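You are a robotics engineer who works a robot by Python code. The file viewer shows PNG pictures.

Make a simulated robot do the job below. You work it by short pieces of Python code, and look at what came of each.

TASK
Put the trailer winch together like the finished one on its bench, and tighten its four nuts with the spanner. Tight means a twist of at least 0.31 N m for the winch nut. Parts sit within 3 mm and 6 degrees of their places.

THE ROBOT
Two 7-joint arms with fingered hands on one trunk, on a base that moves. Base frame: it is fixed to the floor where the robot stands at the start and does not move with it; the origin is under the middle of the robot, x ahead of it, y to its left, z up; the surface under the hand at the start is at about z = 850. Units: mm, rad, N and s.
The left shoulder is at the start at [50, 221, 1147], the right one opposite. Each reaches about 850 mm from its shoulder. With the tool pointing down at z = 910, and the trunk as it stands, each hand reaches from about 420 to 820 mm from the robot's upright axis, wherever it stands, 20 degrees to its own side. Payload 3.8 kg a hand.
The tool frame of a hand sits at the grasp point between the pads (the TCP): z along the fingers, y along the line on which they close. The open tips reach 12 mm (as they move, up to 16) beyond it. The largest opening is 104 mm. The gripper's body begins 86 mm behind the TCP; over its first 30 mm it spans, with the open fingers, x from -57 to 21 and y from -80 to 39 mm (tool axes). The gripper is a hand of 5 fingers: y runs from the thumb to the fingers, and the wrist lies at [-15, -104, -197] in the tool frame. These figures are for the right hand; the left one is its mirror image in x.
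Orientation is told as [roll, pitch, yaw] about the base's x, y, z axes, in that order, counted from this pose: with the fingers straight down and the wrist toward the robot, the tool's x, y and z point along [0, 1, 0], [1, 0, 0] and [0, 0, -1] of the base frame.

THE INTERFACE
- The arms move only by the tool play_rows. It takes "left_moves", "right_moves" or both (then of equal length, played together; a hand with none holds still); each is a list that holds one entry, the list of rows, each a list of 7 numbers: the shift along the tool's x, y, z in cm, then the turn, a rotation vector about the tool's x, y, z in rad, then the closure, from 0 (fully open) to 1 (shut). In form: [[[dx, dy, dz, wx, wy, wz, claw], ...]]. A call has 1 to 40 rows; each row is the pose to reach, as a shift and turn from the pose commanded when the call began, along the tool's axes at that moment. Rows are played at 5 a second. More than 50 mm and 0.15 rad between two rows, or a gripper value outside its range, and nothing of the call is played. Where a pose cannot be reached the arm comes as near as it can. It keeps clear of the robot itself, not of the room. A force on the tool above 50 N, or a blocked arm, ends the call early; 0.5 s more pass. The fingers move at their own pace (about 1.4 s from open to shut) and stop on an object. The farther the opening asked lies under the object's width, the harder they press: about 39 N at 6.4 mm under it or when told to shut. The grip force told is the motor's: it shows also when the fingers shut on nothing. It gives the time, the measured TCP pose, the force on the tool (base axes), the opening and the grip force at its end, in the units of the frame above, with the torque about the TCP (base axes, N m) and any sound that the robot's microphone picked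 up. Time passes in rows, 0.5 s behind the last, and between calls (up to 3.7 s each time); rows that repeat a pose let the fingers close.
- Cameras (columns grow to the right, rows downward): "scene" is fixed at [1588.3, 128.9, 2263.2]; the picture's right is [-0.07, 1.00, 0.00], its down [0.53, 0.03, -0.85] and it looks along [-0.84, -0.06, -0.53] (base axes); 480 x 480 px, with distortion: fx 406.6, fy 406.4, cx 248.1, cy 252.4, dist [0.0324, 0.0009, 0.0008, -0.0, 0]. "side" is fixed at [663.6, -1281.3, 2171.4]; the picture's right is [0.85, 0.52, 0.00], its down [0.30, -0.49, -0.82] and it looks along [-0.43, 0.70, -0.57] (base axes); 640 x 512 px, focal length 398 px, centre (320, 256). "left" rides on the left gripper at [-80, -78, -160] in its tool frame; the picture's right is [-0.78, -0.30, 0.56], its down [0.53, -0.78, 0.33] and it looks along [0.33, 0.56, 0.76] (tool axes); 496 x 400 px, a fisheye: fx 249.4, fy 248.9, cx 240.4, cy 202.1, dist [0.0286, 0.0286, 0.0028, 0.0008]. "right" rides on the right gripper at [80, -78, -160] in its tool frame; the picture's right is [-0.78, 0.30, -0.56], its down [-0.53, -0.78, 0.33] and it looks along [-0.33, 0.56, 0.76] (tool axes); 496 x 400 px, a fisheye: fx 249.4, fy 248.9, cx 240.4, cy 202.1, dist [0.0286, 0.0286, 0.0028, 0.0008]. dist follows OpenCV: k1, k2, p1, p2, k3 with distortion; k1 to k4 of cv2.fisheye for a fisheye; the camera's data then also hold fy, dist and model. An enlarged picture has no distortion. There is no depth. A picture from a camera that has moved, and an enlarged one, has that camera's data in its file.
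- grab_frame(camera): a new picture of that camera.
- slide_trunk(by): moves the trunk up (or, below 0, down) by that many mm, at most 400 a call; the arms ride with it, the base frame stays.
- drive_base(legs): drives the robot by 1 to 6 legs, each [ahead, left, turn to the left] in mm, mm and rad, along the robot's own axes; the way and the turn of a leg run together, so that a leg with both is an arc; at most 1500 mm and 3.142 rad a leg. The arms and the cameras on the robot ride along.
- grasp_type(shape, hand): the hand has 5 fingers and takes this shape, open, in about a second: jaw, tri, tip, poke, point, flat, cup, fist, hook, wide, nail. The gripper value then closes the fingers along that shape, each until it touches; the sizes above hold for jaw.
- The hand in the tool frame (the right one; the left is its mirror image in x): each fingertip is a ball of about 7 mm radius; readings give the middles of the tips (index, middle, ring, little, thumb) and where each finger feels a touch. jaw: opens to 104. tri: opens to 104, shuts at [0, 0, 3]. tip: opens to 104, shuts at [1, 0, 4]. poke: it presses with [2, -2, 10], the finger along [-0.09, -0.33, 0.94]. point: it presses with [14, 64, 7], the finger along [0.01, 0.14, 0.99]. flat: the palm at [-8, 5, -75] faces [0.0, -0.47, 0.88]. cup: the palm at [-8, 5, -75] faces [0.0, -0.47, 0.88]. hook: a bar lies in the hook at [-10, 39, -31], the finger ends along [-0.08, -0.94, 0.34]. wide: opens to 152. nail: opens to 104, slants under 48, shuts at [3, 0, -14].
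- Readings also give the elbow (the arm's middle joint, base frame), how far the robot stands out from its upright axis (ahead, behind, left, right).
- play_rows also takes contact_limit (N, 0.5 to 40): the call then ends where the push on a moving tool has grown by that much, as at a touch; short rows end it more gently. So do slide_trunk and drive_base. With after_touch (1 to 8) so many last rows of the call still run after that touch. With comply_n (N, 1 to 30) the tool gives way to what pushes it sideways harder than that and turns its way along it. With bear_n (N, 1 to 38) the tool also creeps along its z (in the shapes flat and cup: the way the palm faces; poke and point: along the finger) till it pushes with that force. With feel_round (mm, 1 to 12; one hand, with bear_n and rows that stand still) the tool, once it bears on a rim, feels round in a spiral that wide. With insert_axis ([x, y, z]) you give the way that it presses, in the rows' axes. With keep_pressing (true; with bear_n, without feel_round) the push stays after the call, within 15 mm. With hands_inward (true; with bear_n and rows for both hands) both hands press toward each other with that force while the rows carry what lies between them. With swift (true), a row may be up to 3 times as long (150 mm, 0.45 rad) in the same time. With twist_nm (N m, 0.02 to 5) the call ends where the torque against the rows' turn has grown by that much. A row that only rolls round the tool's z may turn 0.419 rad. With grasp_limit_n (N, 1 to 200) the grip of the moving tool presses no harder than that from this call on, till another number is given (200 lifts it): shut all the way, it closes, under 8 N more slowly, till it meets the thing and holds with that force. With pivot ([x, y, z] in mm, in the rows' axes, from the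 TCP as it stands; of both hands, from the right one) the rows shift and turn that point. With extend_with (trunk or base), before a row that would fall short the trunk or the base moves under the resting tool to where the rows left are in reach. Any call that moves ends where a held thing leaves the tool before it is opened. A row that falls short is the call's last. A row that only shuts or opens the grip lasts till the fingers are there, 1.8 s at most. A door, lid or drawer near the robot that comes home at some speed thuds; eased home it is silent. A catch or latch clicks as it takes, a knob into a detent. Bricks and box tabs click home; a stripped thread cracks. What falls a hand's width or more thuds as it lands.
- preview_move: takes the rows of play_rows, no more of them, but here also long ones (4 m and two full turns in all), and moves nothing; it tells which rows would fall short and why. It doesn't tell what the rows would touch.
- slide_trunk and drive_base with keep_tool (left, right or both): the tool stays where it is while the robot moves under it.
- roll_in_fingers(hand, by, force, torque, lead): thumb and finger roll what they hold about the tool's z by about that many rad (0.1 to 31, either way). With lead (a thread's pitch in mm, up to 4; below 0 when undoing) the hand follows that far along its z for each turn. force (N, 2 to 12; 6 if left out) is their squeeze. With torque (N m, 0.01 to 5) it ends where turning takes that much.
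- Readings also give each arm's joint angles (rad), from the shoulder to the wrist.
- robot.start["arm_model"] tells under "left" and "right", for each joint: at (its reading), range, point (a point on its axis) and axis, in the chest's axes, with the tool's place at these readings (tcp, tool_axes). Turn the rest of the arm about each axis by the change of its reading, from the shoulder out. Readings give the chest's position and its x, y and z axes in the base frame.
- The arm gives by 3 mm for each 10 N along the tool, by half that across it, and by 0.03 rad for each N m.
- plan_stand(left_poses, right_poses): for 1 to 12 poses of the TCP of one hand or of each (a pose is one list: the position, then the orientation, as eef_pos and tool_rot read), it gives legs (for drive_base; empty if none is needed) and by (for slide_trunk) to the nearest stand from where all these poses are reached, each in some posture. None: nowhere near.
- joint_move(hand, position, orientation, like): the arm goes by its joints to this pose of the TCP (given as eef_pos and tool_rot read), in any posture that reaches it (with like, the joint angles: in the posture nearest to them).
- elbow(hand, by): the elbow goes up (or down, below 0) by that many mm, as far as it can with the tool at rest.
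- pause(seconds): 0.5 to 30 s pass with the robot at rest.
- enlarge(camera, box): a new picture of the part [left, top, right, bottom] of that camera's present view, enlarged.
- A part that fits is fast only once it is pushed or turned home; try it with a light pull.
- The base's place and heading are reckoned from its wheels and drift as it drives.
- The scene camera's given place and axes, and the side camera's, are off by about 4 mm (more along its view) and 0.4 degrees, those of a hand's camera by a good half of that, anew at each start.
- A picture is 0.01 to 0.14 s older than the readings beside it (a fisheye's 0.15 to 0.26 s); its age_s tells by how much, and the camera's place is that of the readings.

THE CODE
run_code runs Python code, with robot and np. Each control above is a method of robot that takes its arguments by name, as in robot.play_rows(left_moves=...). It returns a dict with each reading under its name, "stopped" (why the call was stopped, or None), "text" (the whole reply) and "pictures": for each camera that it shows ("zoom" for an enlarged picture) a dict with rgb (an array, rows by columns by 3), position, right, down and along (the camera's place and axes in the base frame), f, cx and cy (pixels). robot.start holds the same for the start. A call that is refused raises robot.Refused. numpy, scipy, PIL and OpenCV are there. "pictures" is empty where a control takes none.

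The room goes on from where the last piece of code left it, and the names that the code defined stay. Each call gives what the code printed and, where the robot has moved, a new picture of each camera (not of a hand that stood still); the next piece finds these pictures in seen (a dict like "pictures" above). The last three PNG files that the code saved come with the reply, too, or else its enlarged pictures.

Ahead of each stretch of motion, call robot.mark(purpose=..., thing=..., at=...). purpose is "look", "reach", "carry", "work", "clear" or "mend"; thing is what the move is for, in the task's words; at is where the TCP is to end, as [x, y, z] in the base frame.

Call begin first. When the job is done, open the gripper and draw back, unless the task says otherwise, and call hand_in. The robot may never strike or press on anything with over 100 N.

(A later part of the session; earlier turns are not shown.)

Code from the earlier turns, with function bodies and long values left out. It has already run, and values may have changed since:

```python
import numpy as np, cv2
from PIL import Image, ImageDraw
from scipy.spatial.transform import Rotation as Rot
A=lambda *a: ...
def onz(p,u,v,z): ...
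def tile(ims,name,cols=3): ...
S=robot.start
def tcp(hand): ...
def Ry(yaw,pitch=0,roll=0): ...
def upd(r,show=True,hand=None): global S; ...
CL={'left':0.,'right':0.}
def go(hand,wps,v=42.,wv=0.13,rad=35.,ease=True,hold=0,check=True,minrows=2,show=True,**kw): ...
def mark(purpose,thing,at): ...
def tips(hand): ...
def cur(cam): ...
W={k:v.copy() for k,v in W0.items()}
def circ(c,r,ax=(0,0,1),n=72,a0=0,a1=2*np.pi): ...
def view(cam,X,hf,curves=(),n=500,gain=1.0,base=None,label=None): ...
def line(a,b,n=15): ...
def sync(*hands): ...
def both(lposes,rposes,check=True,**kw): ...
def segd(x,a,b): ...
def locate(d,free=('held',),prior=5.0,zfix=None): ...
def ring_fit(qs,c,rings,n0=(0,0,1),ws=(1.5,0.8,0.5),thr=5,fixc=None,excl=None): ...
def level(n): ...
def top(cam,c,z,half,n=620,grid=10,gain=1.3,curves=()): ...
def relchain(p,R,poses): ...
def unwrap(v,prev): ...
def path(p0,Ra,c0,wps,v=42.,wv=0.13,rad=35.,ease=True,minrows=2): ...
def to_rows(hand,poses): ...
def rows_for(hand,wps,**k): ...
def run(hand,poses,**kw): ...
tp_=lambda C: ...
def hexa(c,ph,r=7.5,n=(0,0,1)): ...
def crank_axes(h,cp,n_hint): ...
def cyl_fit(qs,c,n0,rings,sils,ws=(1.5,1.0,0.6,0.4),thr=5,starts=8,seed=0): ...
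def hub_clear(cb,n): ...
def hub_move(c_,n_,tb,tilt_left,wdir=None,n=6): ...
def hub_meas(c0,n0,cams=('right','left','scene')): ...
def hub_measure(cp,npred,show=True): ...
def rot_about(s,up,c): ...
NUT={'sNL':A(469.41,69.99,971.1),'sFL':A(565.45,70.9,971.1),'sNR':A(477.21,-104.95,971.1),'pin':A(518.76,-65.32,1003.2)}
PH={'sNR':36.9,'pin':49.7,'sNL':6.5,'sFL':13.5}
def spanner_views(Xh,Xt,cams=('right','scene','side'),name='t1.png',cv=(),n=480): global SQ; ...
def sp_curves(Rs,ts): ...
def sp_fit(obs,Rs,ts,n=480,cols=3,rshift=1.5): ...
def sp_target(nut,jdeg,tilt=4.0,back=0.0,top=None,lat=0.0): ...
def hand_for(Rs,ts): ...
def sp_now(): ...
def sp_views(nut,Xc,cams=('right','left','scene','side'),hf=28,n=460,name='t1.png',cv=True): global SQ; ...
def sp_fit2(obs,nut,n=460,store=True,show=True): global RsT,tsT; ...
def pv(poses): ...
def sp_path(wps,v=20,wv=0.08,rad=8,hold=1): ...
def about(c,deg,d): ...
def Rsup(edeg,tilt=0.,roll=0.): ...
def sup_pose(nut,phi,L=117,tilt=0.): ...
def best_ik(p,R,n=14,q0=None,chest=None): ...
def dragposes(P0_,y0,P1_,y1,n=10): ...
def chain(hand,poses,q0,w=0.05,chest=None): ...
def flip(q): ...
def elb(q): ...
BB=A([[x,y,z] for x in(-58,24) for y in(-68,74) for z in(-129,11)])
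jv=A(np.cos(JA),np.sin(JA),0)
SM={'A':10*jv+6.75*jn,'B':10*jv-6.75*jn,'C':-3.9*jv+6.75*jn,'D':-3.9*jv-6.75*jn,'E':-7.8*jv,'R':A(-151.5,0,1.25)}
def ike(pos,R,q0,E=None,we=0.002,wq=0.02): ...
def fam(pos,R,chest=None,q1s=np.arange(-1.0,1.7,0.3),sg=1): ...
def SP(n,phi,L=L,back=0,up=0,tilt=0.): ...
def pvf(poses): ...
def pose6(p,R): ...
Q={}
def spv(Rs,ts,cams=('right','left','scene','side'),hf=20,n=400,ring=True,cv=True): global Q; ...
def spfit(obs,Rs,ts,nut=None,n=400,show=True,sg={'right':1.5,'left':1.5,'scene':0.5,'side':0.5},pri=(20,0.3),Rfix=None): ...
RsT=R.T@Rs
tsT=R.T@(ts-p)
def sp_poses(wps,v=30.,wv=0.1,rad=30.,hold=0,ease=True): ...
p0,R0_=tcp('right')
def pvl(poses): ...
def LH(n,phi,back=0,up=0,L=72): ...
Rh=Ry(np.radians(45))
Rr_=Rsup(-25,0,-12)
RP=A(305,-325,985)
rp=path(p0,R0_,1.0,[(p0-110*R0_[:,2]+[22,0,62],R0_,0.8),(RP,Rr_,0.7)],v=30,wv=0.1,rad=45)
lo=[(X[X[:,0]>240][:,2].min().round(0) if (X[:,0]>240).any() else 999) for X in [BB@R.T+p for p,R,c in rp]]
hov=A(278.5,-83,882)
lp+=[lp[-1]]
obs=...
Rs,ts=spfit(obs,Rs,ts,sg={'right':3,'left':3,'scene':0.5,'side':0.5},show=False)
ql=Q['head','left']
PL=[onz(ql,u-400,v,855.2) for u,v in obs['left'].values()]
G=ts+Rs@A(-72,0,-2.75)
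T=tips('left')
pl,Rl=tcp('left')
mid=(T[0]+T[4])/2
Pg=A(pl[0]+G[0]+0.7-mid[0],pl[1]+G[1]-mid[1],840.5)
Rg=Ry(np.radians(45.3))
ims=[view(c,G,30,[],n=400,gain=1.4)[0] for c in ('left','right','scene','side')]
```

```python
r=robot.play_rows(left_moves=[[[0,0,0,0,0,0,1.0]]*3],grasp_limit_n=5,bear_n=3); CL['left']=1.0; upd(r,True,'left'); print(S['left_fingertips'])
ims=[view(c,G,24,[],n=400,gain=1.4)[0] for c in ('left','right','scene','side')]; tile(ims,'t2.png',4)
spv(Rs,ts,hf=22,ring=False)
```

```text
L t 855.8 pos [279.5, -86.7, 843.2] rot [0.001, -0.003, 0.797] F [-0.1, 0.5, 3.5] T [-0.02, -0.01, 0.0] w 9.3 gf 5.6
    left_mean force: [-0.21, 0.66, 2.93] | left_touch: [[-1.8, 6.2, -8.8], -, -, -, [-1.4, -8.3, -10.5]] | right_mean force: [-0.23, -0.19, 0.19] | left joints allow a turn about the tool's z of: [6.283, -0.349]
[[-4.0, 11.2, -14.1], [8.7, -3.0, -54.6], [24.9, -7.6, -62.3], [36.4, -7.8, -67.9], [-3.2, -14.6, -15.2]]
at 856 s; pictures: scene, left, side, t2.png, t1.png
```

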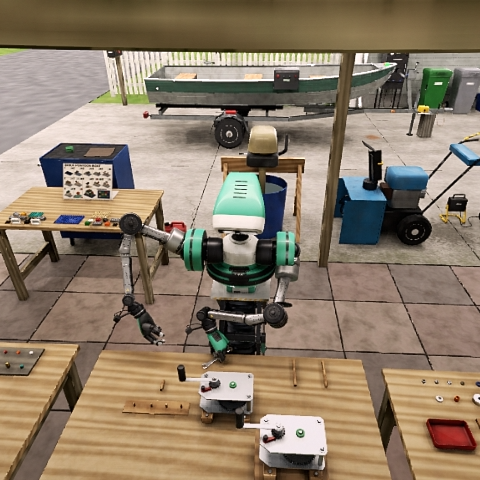

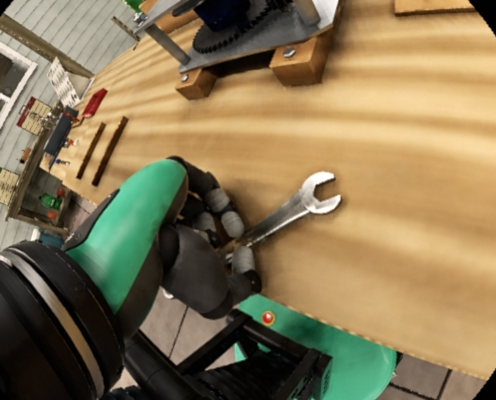

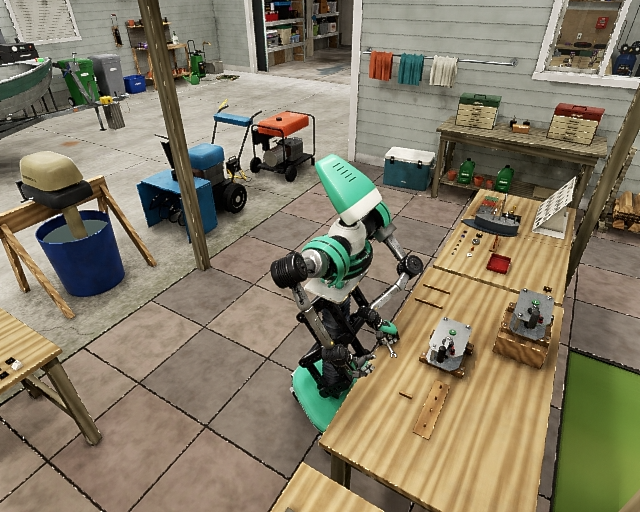

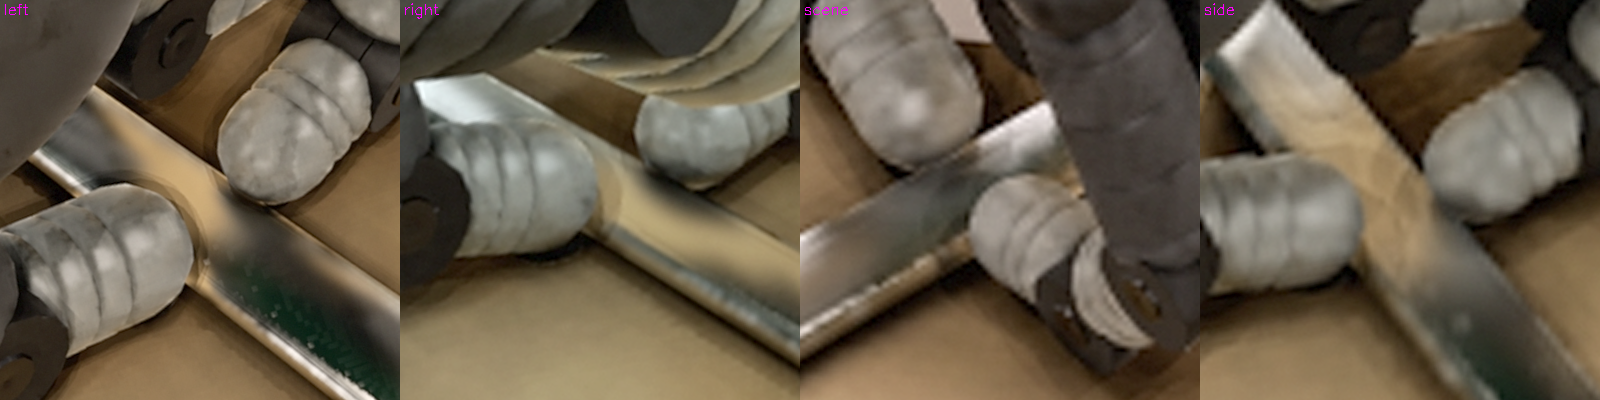

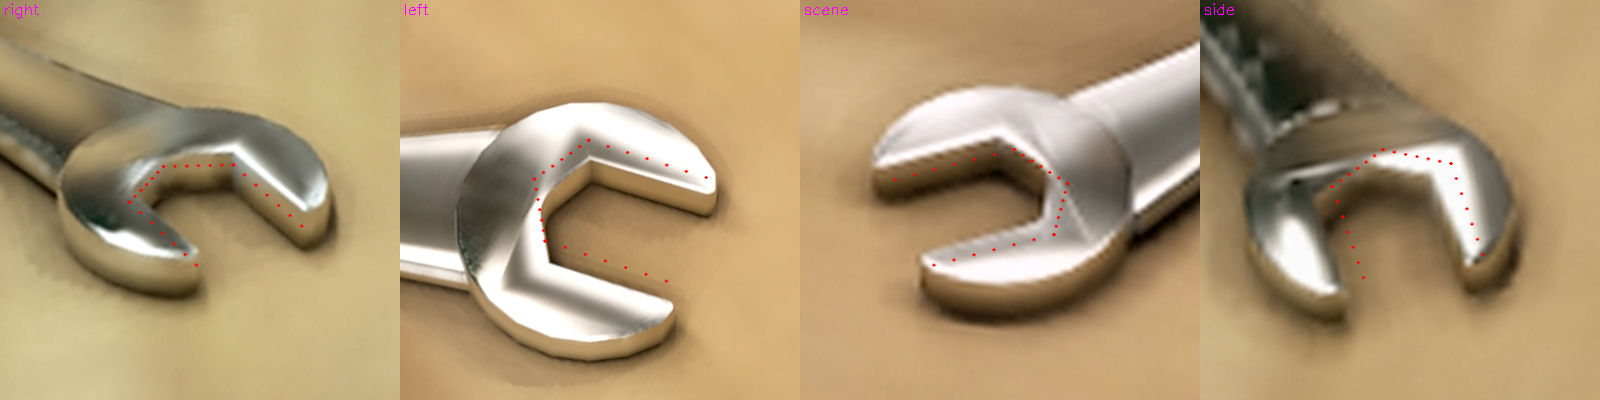

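```python
HD='left'
def sp_now():
    p,R=tcp(HD); return R@RsT,p+R@tsT
pl,Rl=tcp('left'); ts=ts+[-1.9,-1.9,0]; RsT=Rl.T@Rs; tsT=Rl.T@(ts-pl)
Pn=pl+[45,22,26]
mark('carry','spanner',Pn)
go('left',[(pl+[0,0,17],Rl,1.0),(Pn,Ry(np.radians(38)),1.0)],v=8,wv=0.03,rad=10,hold=1); print(S['left_fingertips'])
sync('left'); spv(*sp_now(),hf=24)
```

```text
L t 858.3 pos [323.3, -63.4, 867.5] rot [0.001, 0.002, 0.663] F [0.3, -0.7, -0.5] T [0.01, -0.01, 0.03] w 8.6 gf 5.1
    left_touch: [[0.9, 5.4, -7.9], -, -, -, [-1.5, -8.2, -8.9]] | left joints allow a turn about the tool's z of: [2.269, -0.698]
[[-4.1, 10.2, -14.4], [8.4, -2.1, -56.9], [24.8, -6.0, -62.7], [37.3, -6.3, -69.4], [-3.2, -14.6, -15.2]]
at 858 s; pictures: scene, left, side, t1.png
```

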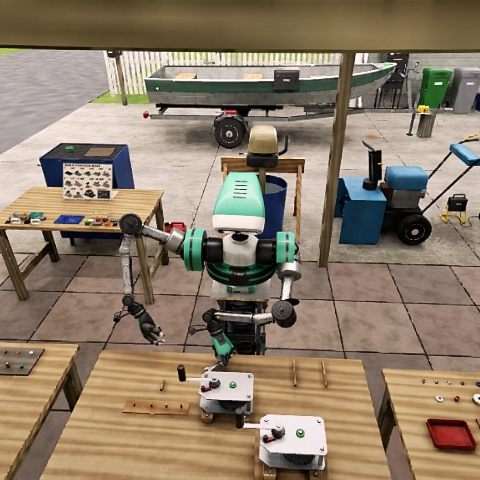

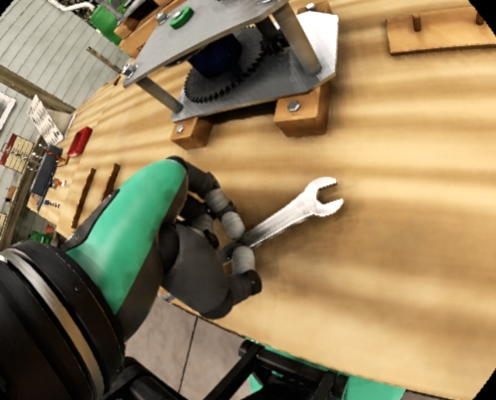

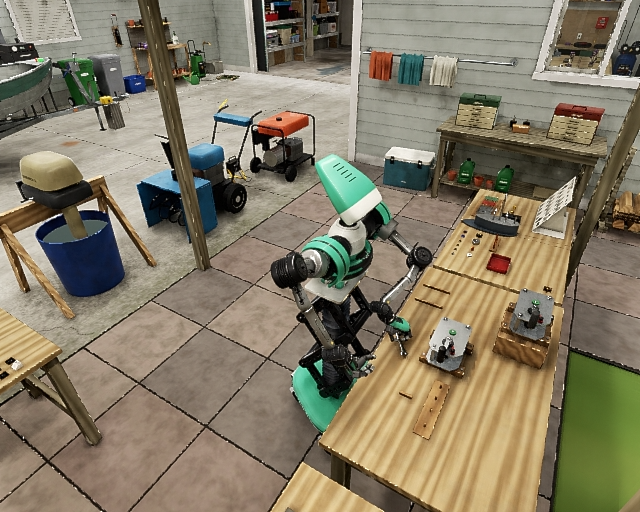

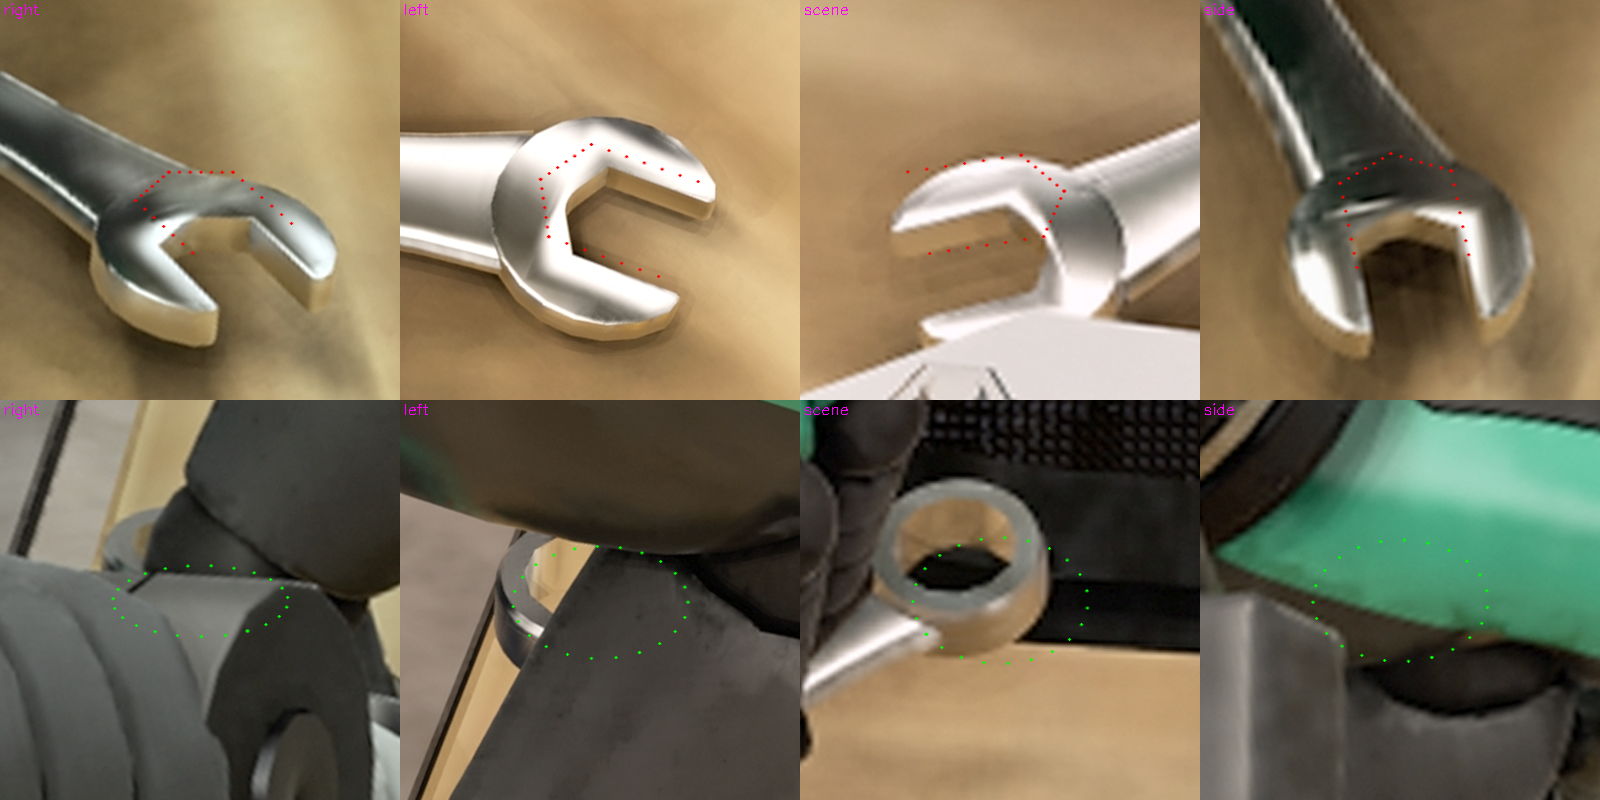

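```python
SM['E']=-7.5*jv
obs={'right':{'A':(311,280),'C':(250,221),'B':(213,306),'D':(160,247)},
 'left':{'A':(711,202),'C':(608,166),'D':(572,253),'B':(677,293)},
 'scene':{'B':(895,232),'D':(1008,204),'A':(922,318),'R':(959,536)},
 'side':{'A':(1481,320),'C':(1460,222),'E':(1408,211),'D':(1357,240),'B':(1368,331)}}
Rs,ts=spfit(obs,*sp_now(),sg={'right':3,'left':2,'scene':0.5,'side':0.5})
def store(Rs,ts):
    global RsT,tsT
    p,R=tcp(HD); RsT=R.T@Rs; tsT=R.T@(ts-p)
    F=S[HD+'_fingertips']; m=(A(F[0])+A(F[4]))/2
    print('in hand: jaw',tsT,'ZYX',np.degrees(Rot.from_matrix(np.diag([-1,1,-1.])@RsT).as_euler('ZYX')),'pinch in spanner',Rs.T@(p+R@m-ts))
store(Rs,ts)
```

```text
jaw at [ 367.74 -123.26  872.  ] jaw dir,tilt(down+),roll [-65.16   5.48  -2.97] shank [-50.1    6.06  -1.45] sd deg [0.56 0.65 0.26]
 res [0.6 0.6 2.8 4.3 1.2 0.5 0.2 0.6 0.4 0.5 0.5 0.8 0.6 3.5 3.9 3.2 2. ] view shifts [ 0.6 -1.7  0.4 -1.   0.1 -0.2  0.   0.3]
in hand: jaw [-74.1   -2.25  -4.16] ZYX [ 1.97  6.1  -1.34] pinch in spanner [-71.14   2.4    3.16]
at 858 s; pictures: t2.png
```

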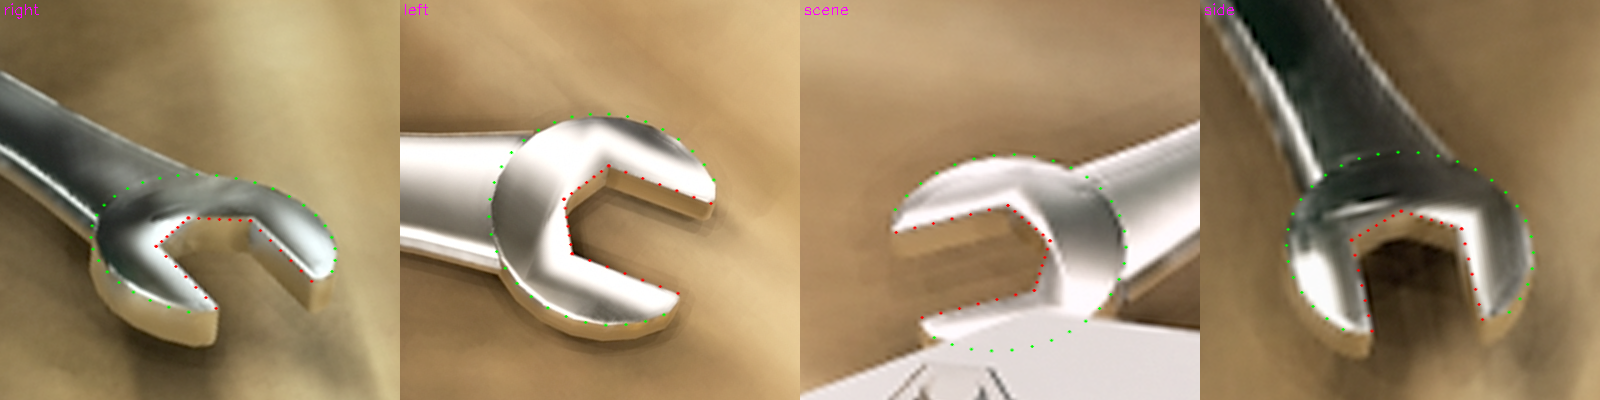

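```python
print(PH,NUT)
def pvh(poses): return robot.preview_move(**{HD+'_moves':[to_rows(HD,poses)]})['text'].split('\n')[0][:400]
nut=NUT['sNL']; jd=6.5-60
T1=sp_target(nut,jd,tilt=2.0,back=24,top=nut[2]+4.5,lat=-0.5)
T0=sp_target(nut,jd,tilt=2.0,back=58,top=nut[2]+9,lat=-12)
Rm_,_=sp_target(nut,-59,tilt=4.0)
ps=sp_poses([(Rm_,A(380,-20,945)),T0,T1],v=26,wv=0.06,rad=(60,22),hold=1); print(len(ps),pvh(ps)); print(A([q[0] for q in ps]).round(0).T)
mark('carry','spanner to the near-left nut',ps[-1][0]); run('left',ps); print(S['left_fingertips'],S['left_joint angles'])
def nutv(nut,Xc=None,cams=('right','left','scene','side'),hf=24,n=400):
    global Q; Q={}; ims=[]; Rs,ts=sp_now(); Xc=(nut+ts)/2 if Xc is None else Xc
    for c in cams:
        try: im,q=view(c,Xc,hf,[sp_curves(Rs,ts)[0],circ(nut+[0,0,2.6],3,n=8)],n=n,gain=1.3); Q['head',c]=q
        except Exception as e: im=np.zeros((n,n,3),np.uint8)
        ims.append(im)
    for c in cams:
        try: im,q=view(c,ts+Rs@SM['R'],hf,[sp_curves(Rs,ts)[2]],n=n,gain=1.3); Q['ring',c]=q
        except Exception as e: im=np.zeros((n,n,3),np.uint8)
        ims.append(im)
    tile(ims,'t1.png',len(cams))
sync('left'); nutv(nut,hf=28)
```

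```text
{'sNR': 36.9, 'pin': 49.7, 'sNL': 6.5, 'sFL': 13.5} {'sNL': array([469.41,  69.99, 971.1 ]), 'sFL': array([565.45,  70.9 , 971.1 ]), 'sNR': array([ 477.21, -104.95,  971.1 ]), 'pin': array([ 518.76,  -65.32, 1003.2 ])}
15 every row is in reach
[[324. 325. 327. 328. 330. 334. 339. 345. 351. 358. 365. 382. 395. 400. 400.]
 [-56. -41. -22.  -3.  16.  36.  57.  78.  99. 120. 141. 151. 142. 139. 139.]
 [873. 884. 897. 911. 923. 933. 942. 949. 955. 960. 966. 969. 967. 966. 966.]]
L t 861.4 pos [401.5, 136.7, 966.6] rot [-0.065, -0.033, 0.862] F [0.8, 0.2, -0.2] T [-0.03, -0.02, 0.03] w 8.6 gf 4.4
    left_touch: [[0.8, 5.7, -7.9], -, -, -, [-1.5, -7.2, -7.9]] | left joints allow a turn about the tool's z of: [1.745, -0.698]
[[-4.1, 10.2, -14.4], [8.4, -2.1, -56.9], [24.8, -6.0, -62.7], [37.3, -6.3, -69.4], [-3.2, -14.6, -15.2]] [1.543, 0.693, -1.868, 2.175, 0.829, -1.785, 2.41]
at 861 s; pictures: scene, left, side, t1.png
```

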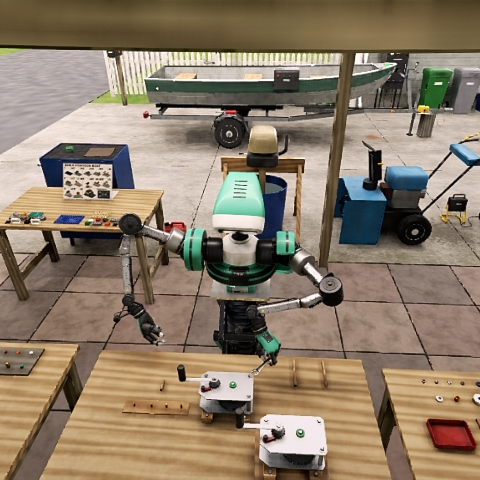

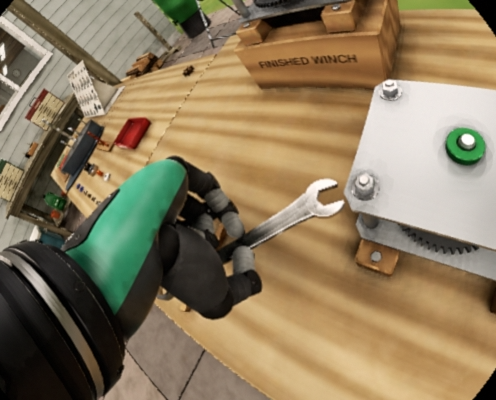

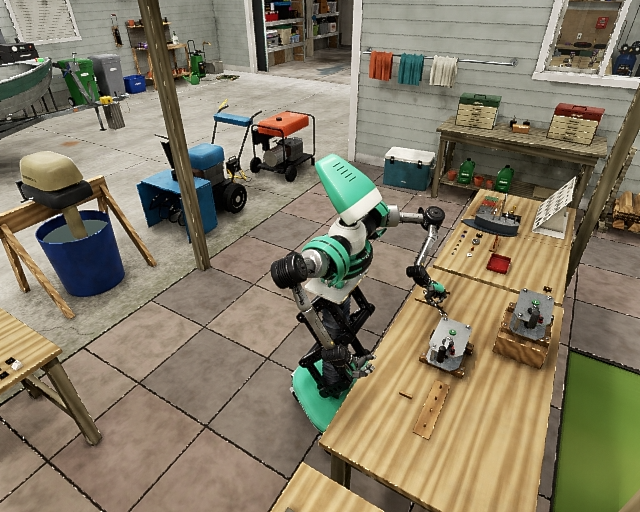

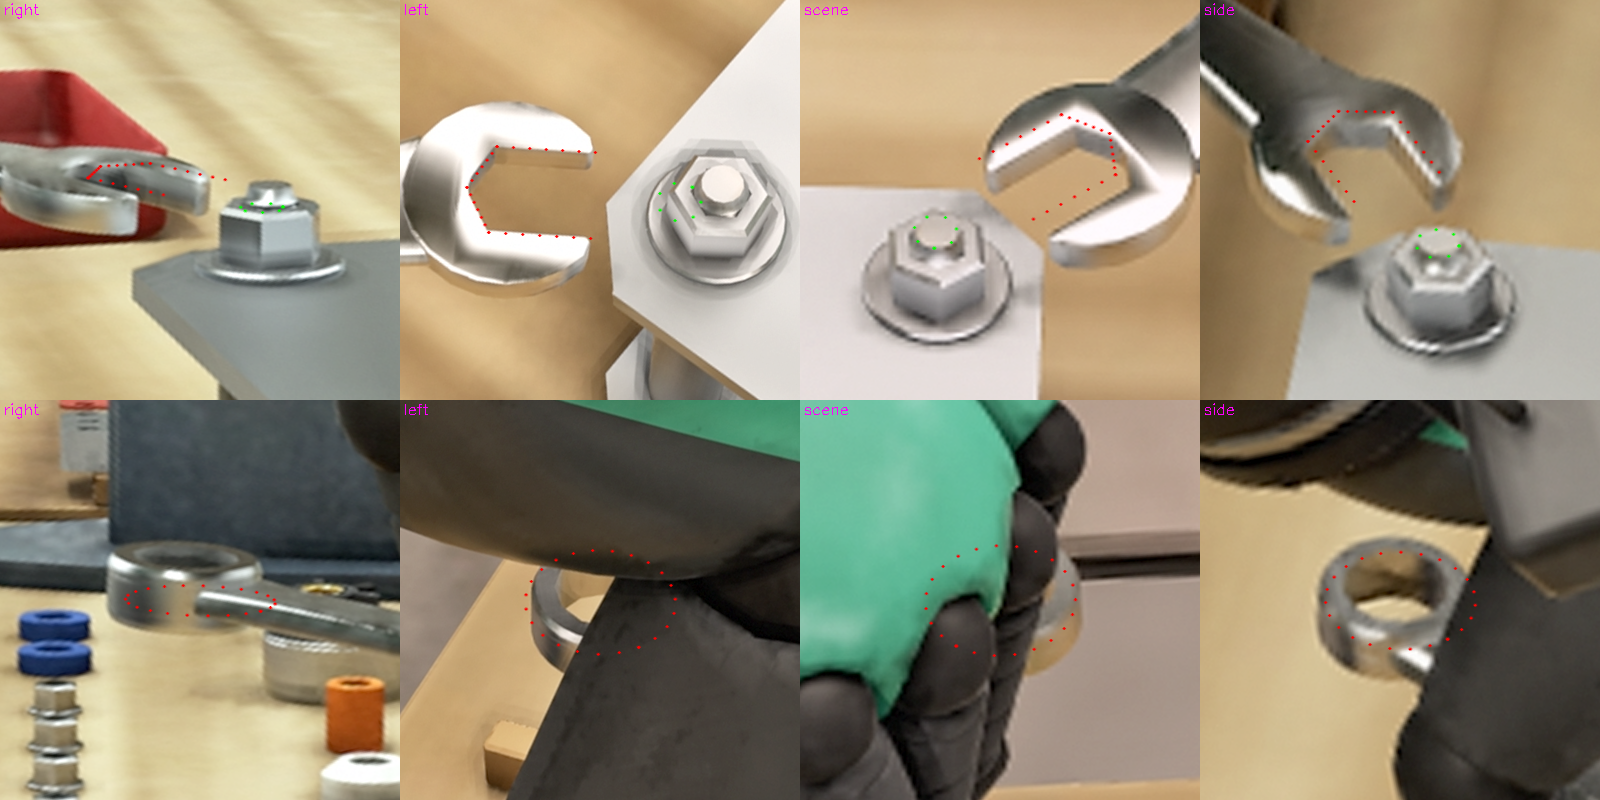

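```python
obs={'right':{'A':(196,182),'B':(137,196),'N':(270,186),'R':(185,556)},
 'left':{'A':(592,153),'C':(497,146),'E':(470,187),'D':(489,231),'B':(588,238),'N':(722,185)},
 'scene':{'B':(988,171),'D':(1075,123),'E':(1118,138),'A':(1049,238),'N':(935,230)},
 'side':{'A':(1436,184),'C':(1388,123),'E':(1340,122),'D':(1314,152),'B':(1349,213),'N':(1437,242),'R':(1394,583)}}
SG={'right':4,'left':5,'scene':1,'side':1}
Rs,ts=spfit(obs,*sp_now(),nut=nut,sg=SG); store(Rs,ts)
def hexpts(nut,ph,dz=0,r=7.5,n=6):
    V=[nut+A(r*np.cos(np.radians(ph+60*i)),r*np.sin(np.radians(ph+60*i)),dz) for i in range(7)]
    return np.vstack([line(V[i],V[i+1],n) for i in range(6)])
def hexview(nut,ph,uvN,n=400):
    q=Q['head','left']; X=nut+[0,0,2.6]; Y=onz(q,uvN[0]%n,uvN[1]%n,X[2]); nn=Y-[0,0,2.6]
    im,q2=view('left',nn,13,[hexpts(nn,ph,-1.0),hexpts(nn,ph,-7.5)],n=600,gain=1.0); Image.fromarray(im).save('t3.png'); return q2,nn
q2,nn=hexview(nut,6.5,(722,185)); print(cur('left').get('age_s'))
```

```text
jaw at [452.41  92.26 970.75] jaw dir,tilt(down+),roll [-53.31   4.6   -0.41] shank [-38.26   4.55   0.8 ] sd deg [0.61 0.49 0.27]
 res [ 2.8  1.   7.2  2.4  1.4  0.9  2.8  0.5  1.2  2.   3.6  0.3  3.2  5.3 12.5  0.6  0.7  3.5  6.2  0.9 12.1  0.5] view shifts [ 1.1 -3.8  5.8 -2.3 -2.7  0.9  2.6  1.4]
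 along -28.02 across -0.33 top above nut top -0.35
in hand: jaw [-67.9   -1.41   0.12] ZYX [ 2.19  8.48 -0.97] pinch in spanner [-65.73   1.58   5.31]
0.217
at 861 s; pictures: t2.png, t3.png
```

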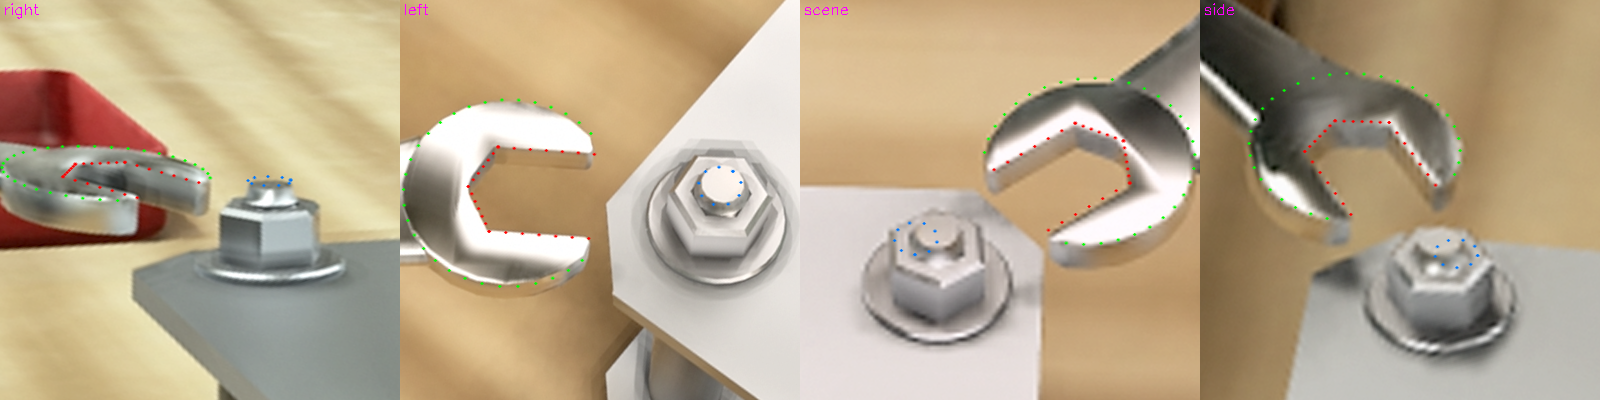

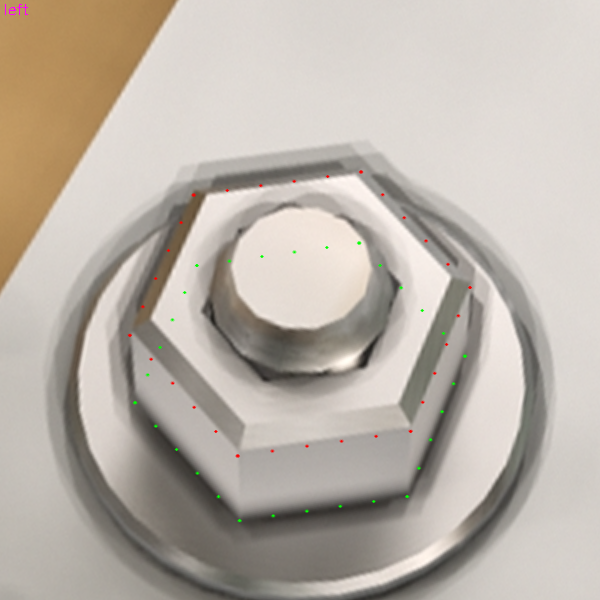

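```python
upd(robot.pause(seconds=0.5),True,'left'); print(S['left_fingertips'])
sync('left'); print(tcp('left')[0])
Rs_prev,ts_prev=Rs,ts
nutv(nut,Xc=A(462,80,972),hf=26)
```

```text
L t 861.9 pos [401.1, 136.8, 966.7] rot [-0.069, -0.031, 0.86] F [-0.2, 0.4, -0.1] T [0.01, 0.02, 0.0] w 8.6 gf 5.5
    left_mean force: [-0.06, 0.24, -0.67] | left_touch: [[0.5, 5.9, -8.0], -, -, -, [-1.9, -7.8, -7.9]] | right_mean force: [-0.12, 0.05, 0.08]
[[-4.1, 10.2, -14.4], [8.4, -2.1, -56.9], [24.8, -6.0, -62.7], [37.3, -6.3, -69.4], [-3.2, -14.6, -15.2]]
[400.77 137.52 966.38]
at 862 s; pictures: scene, side, t1.png
```

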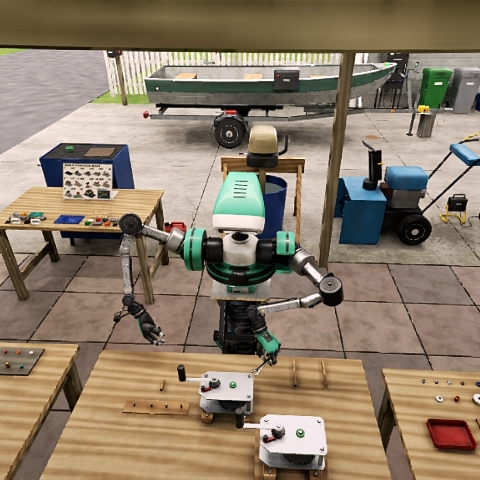

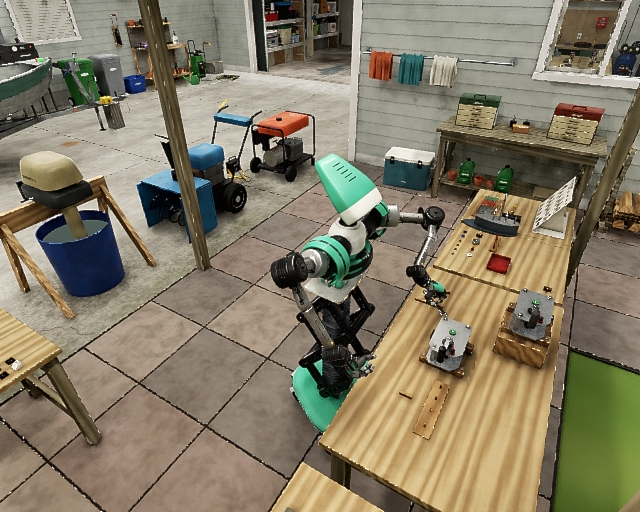

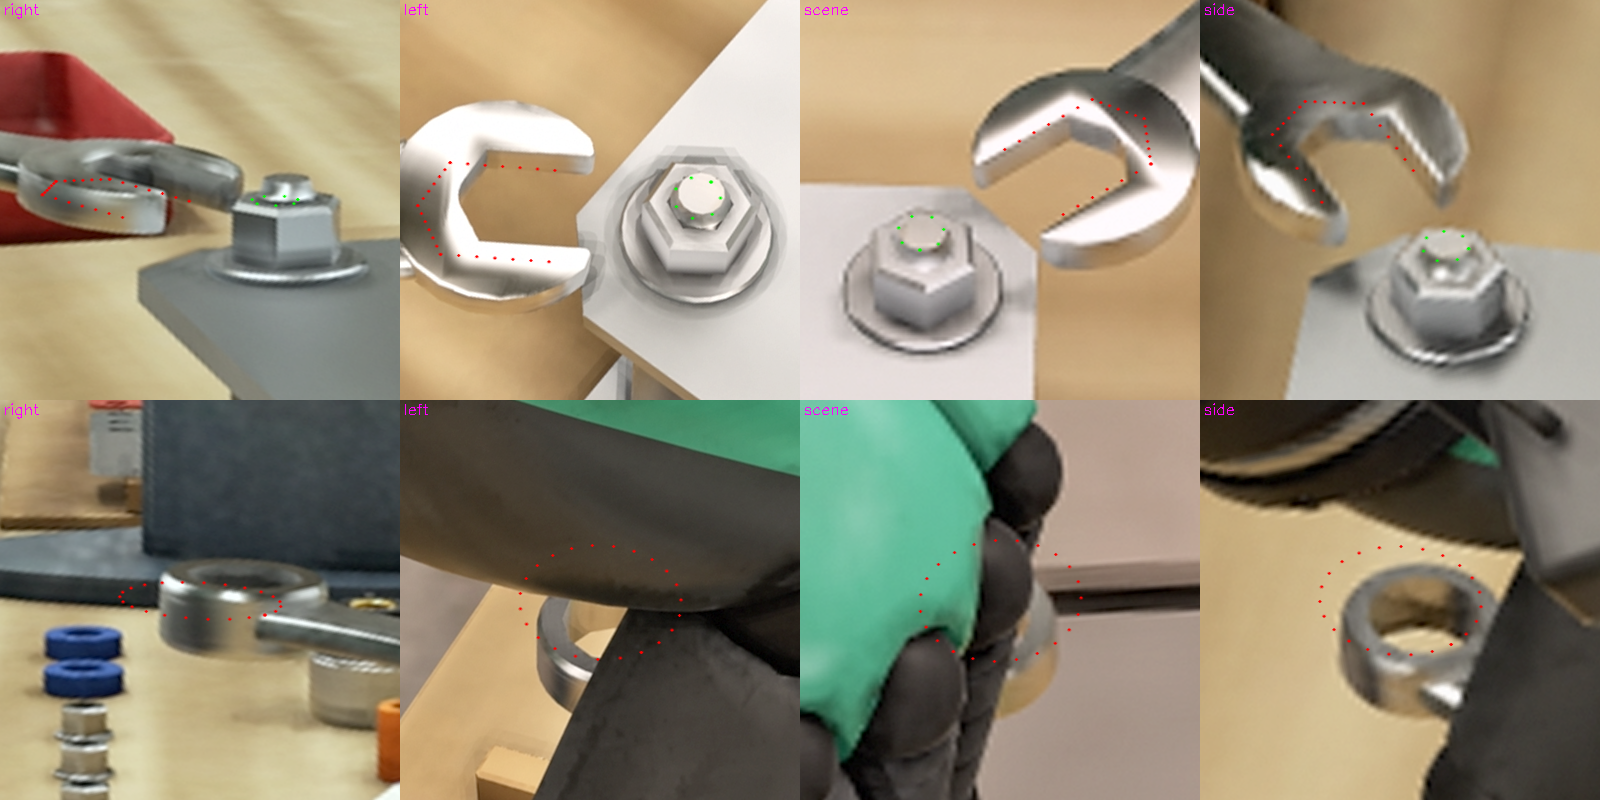

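```python
obs={'right':{'B':(165,194),'N':(289,180),'R':(244,575)},
 'left':{'A':(594,156),'C':(488,150),'E':(458,196),'D':(479,242),'B':(588,249),'N':(702,194)},
 'scene':{'B':(976,166),'D':(1070,117),'E':(1116,132),'A':(1041,237),'N':(922,230)},
 'side':{'A':(1441,180),'C':(1387,113),'E':(1335,112),'D':(1308,145),'B':(1346,211),'N':(1446,244),'R':(1419,612)}}
Rs,ts=spfit(obs,*sp_now(),nut=nut,sg=SG); store(Rs,ts)
```

```text
jaw at [454.63  89.25 971.77] jaw dir,tilt(down+),roll [-53.43   4.53  -0.23] shank [-38.38   4.44   0.95] sd deg [0.64 0.56 0.27]
 res [2.1 0.9 1.1 2.1 0.4 3.3 1.2 0.6 0.2 3.  0.9 2.8 3.7 1.8 1.  1.4 2.4 5.9 1.  1.3 1.1] view shifts [ 1.7 -2.6  0.7 -0.4  0.   0.1  0.4 -0.3]
 along -24.28 across -0.40 top above nut top 0.67
in hand: jaw [-72.51  -1.3   -0.33] ZYX [ 2.18  8.55 -0.76] pinch in spanner [-70.23   1.67   4.1 ]
at 862 s; pictures: t2.png
```

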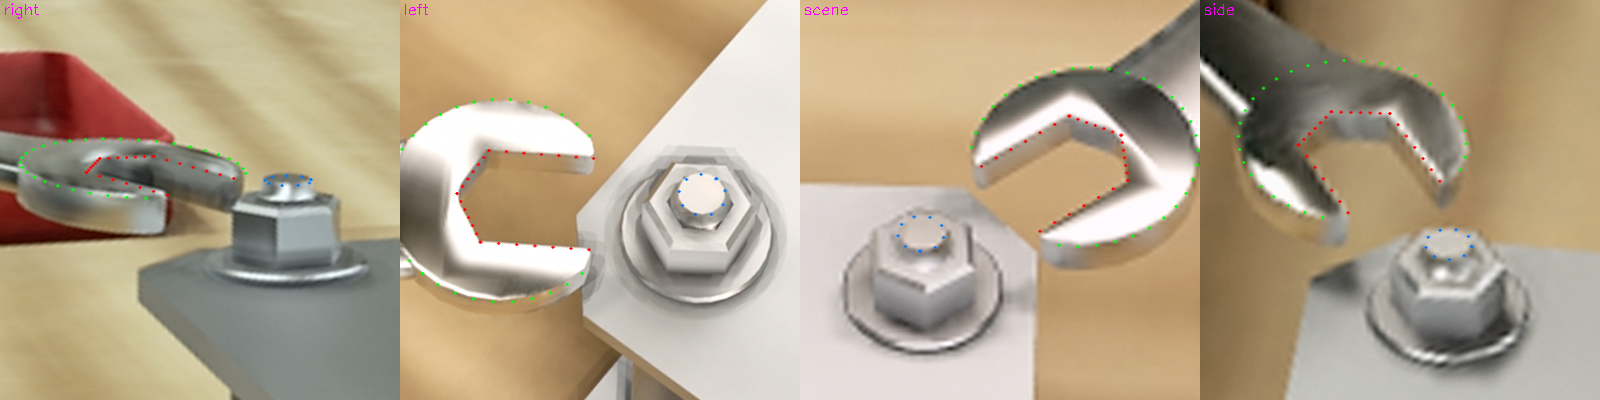

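```python
def keep_target(nut,back,top,lat,dyaw=0.):
    Rs,ts=sp_now(); R_=Rot.from_euler('z',np.radians(dyaw)).as_matrix()@Rs; j=R_@jv; a=np.arctan2(j[1],j[0])
    return R_,A(nut[0],nut[1],top)-back*A(np.cos(a),np.sin(a),0)+lat*A(-np.sin(a),np.cos(a),0)
ps=sp_poses([keep_target(nut,17,nut[2]-0.5,-0.6),keep_target(nut,11,nut[2]-0.5,-0.6),keep_target(nut,-0.5,nut[2]-0.5,-0.1)],v=2.2,rad=3,ease=False,hold=2); print(len(ps))
mark('work','spanner onto the near-left nut',ps[-1][0]); run('left',ps,contact_limit=4); print(S['left_fingertips'])
sync('left'); print(sp_now()[1]-nut); nutv(nut,Xc=nut+[-2,3,0],hf=22)
```

```text
14
L t 864.0 pos [407.8, 128.2, 965.9] rot [-0.069, -0.031, 0.86] F [0.5, -0.5, -0.7] T [0.02, 0.0, -0.02] w 4.6 gf 5.4
STOPPED: stopped in row 8 (left hand): the force on the tool changed by as much as was asked; the commanded pose now lies on the row's line, as far along as the tool got
    left joints allow a turn about the tool's z of: [1.745, -0.698] | stopped in row 8 (left hand): the force on the tool changed by as much as was asked; the commanded pose now lies on the row's line, as far along as the tool got
[[-4.9, 5.9, -14.4], [8.4, -2.1, -56.9], [25.6, -5.3, -64.3], [37.3, -6.3, -69.4], [-2.5, -9.0, -17.4]]
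[-7.33 10.6  -0.5 ]
at 864 s; pictures: scene, left, side, t1.png
```

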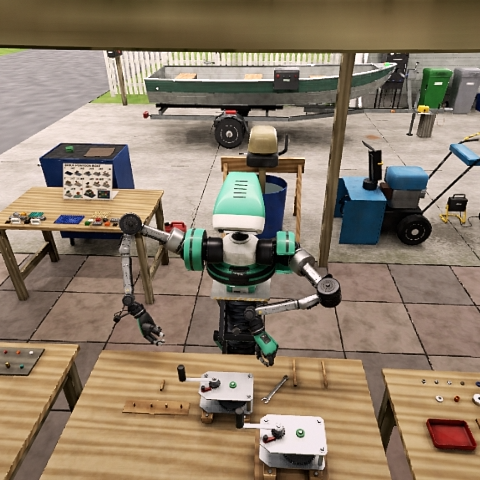

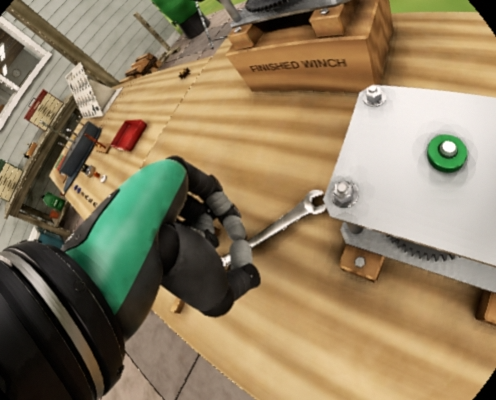

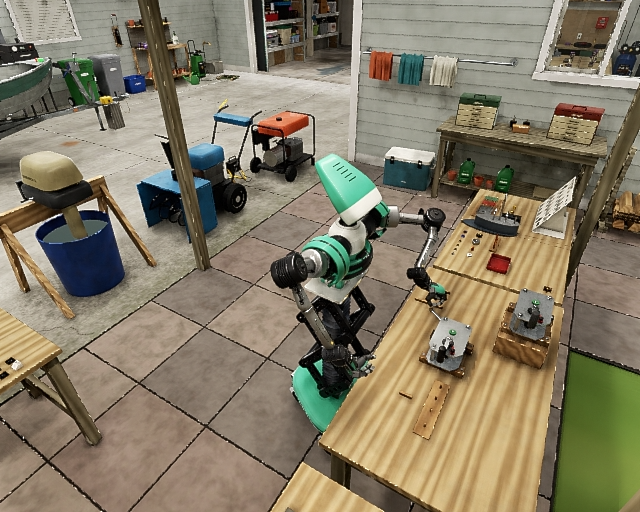

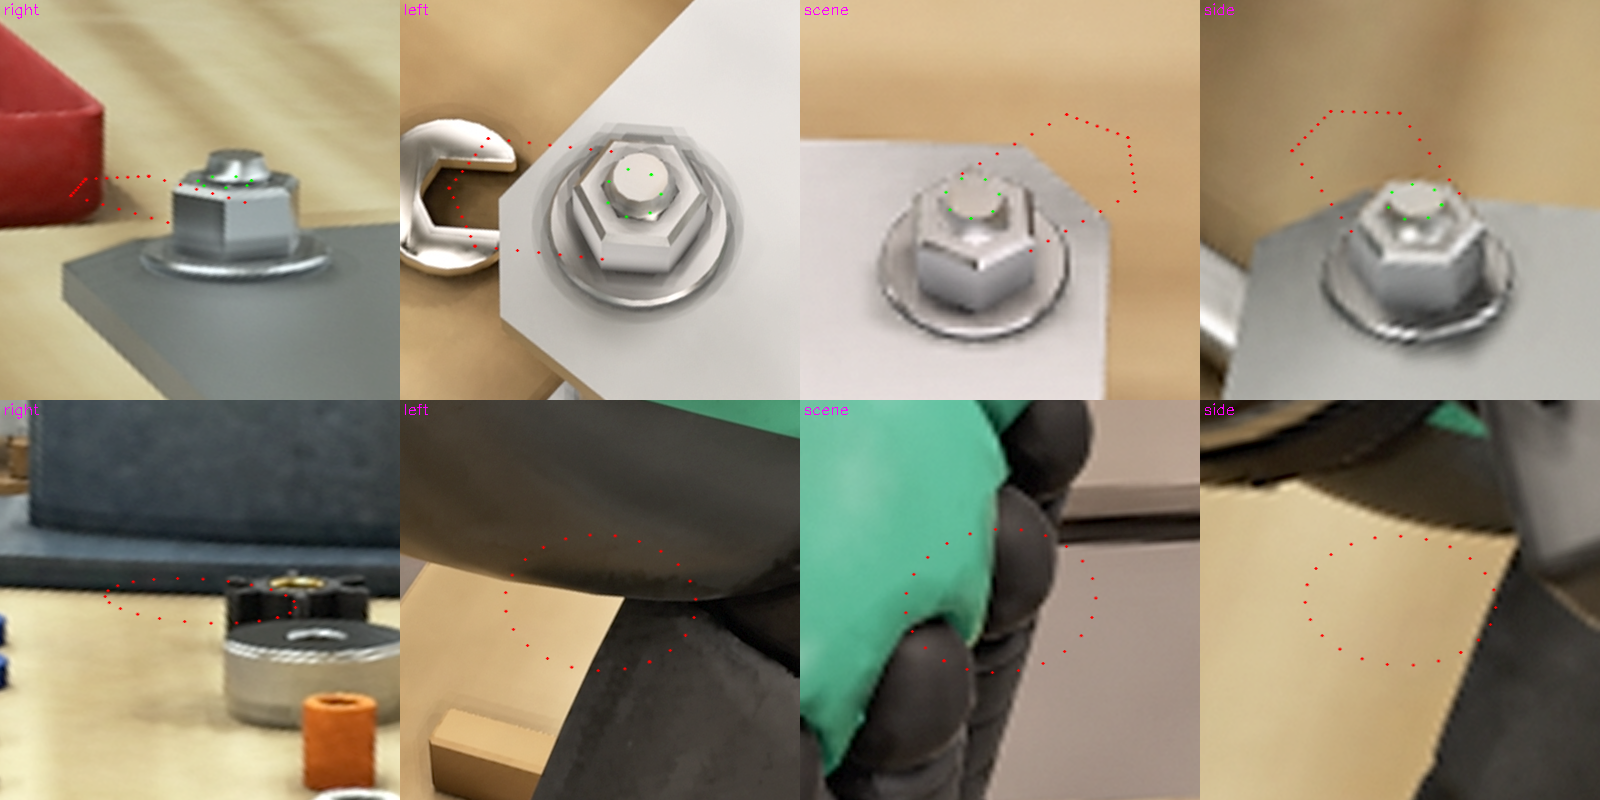

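```python
ims=[top(c,(420,230),855,190,n=640,grid=20) for c in ('scene','side')]; tile(ims,'t1.png',2)
ims=[view(c,(400,270,855),150,[],n=560,gain=1.2)[0] for c in ('scene','side','right')]; tile(ims,'t2.png',3)
print([k for k in W.keys()])
```

```text
['axle', 'sFL', 'sNL', 'pin', 'sNR', 'drum', 'washer', 'nutA', 'nutB', 'nutC', 'nutD', 'ratchet', 'ybush', 'crank', 'crankpin', 'sp1', 'sp2', 'sp3', 'pinion', 'pawl', 'grip', 'ring', 'cap', 'flange', 'gbush', 'pA', 'pB', 'pC', 'pG', 'pY', 'pP', 'gear', 'b1', 'b2', 'b3', 'b4', 'sNLb', 'sFLb', 'pinb', 'sNRb', 'Faxle', 'Fpin', 'FsNR', 'Fcap', 'washer0', 'ti', 'tt', 'ti1', 'tt1', 'held', 'wseat', 'hG', 'gseat', 'hD', 'pinionb', 'hP', 'hF', 'qpA', 'qpB', 'qpC', 'qpG', 'qpY', 'qpP', 'hGb', 'ppin', 'hub', 'cpin', 'tube', 'gtop']
at 864 s; pictures: t1.png, t2.png
```

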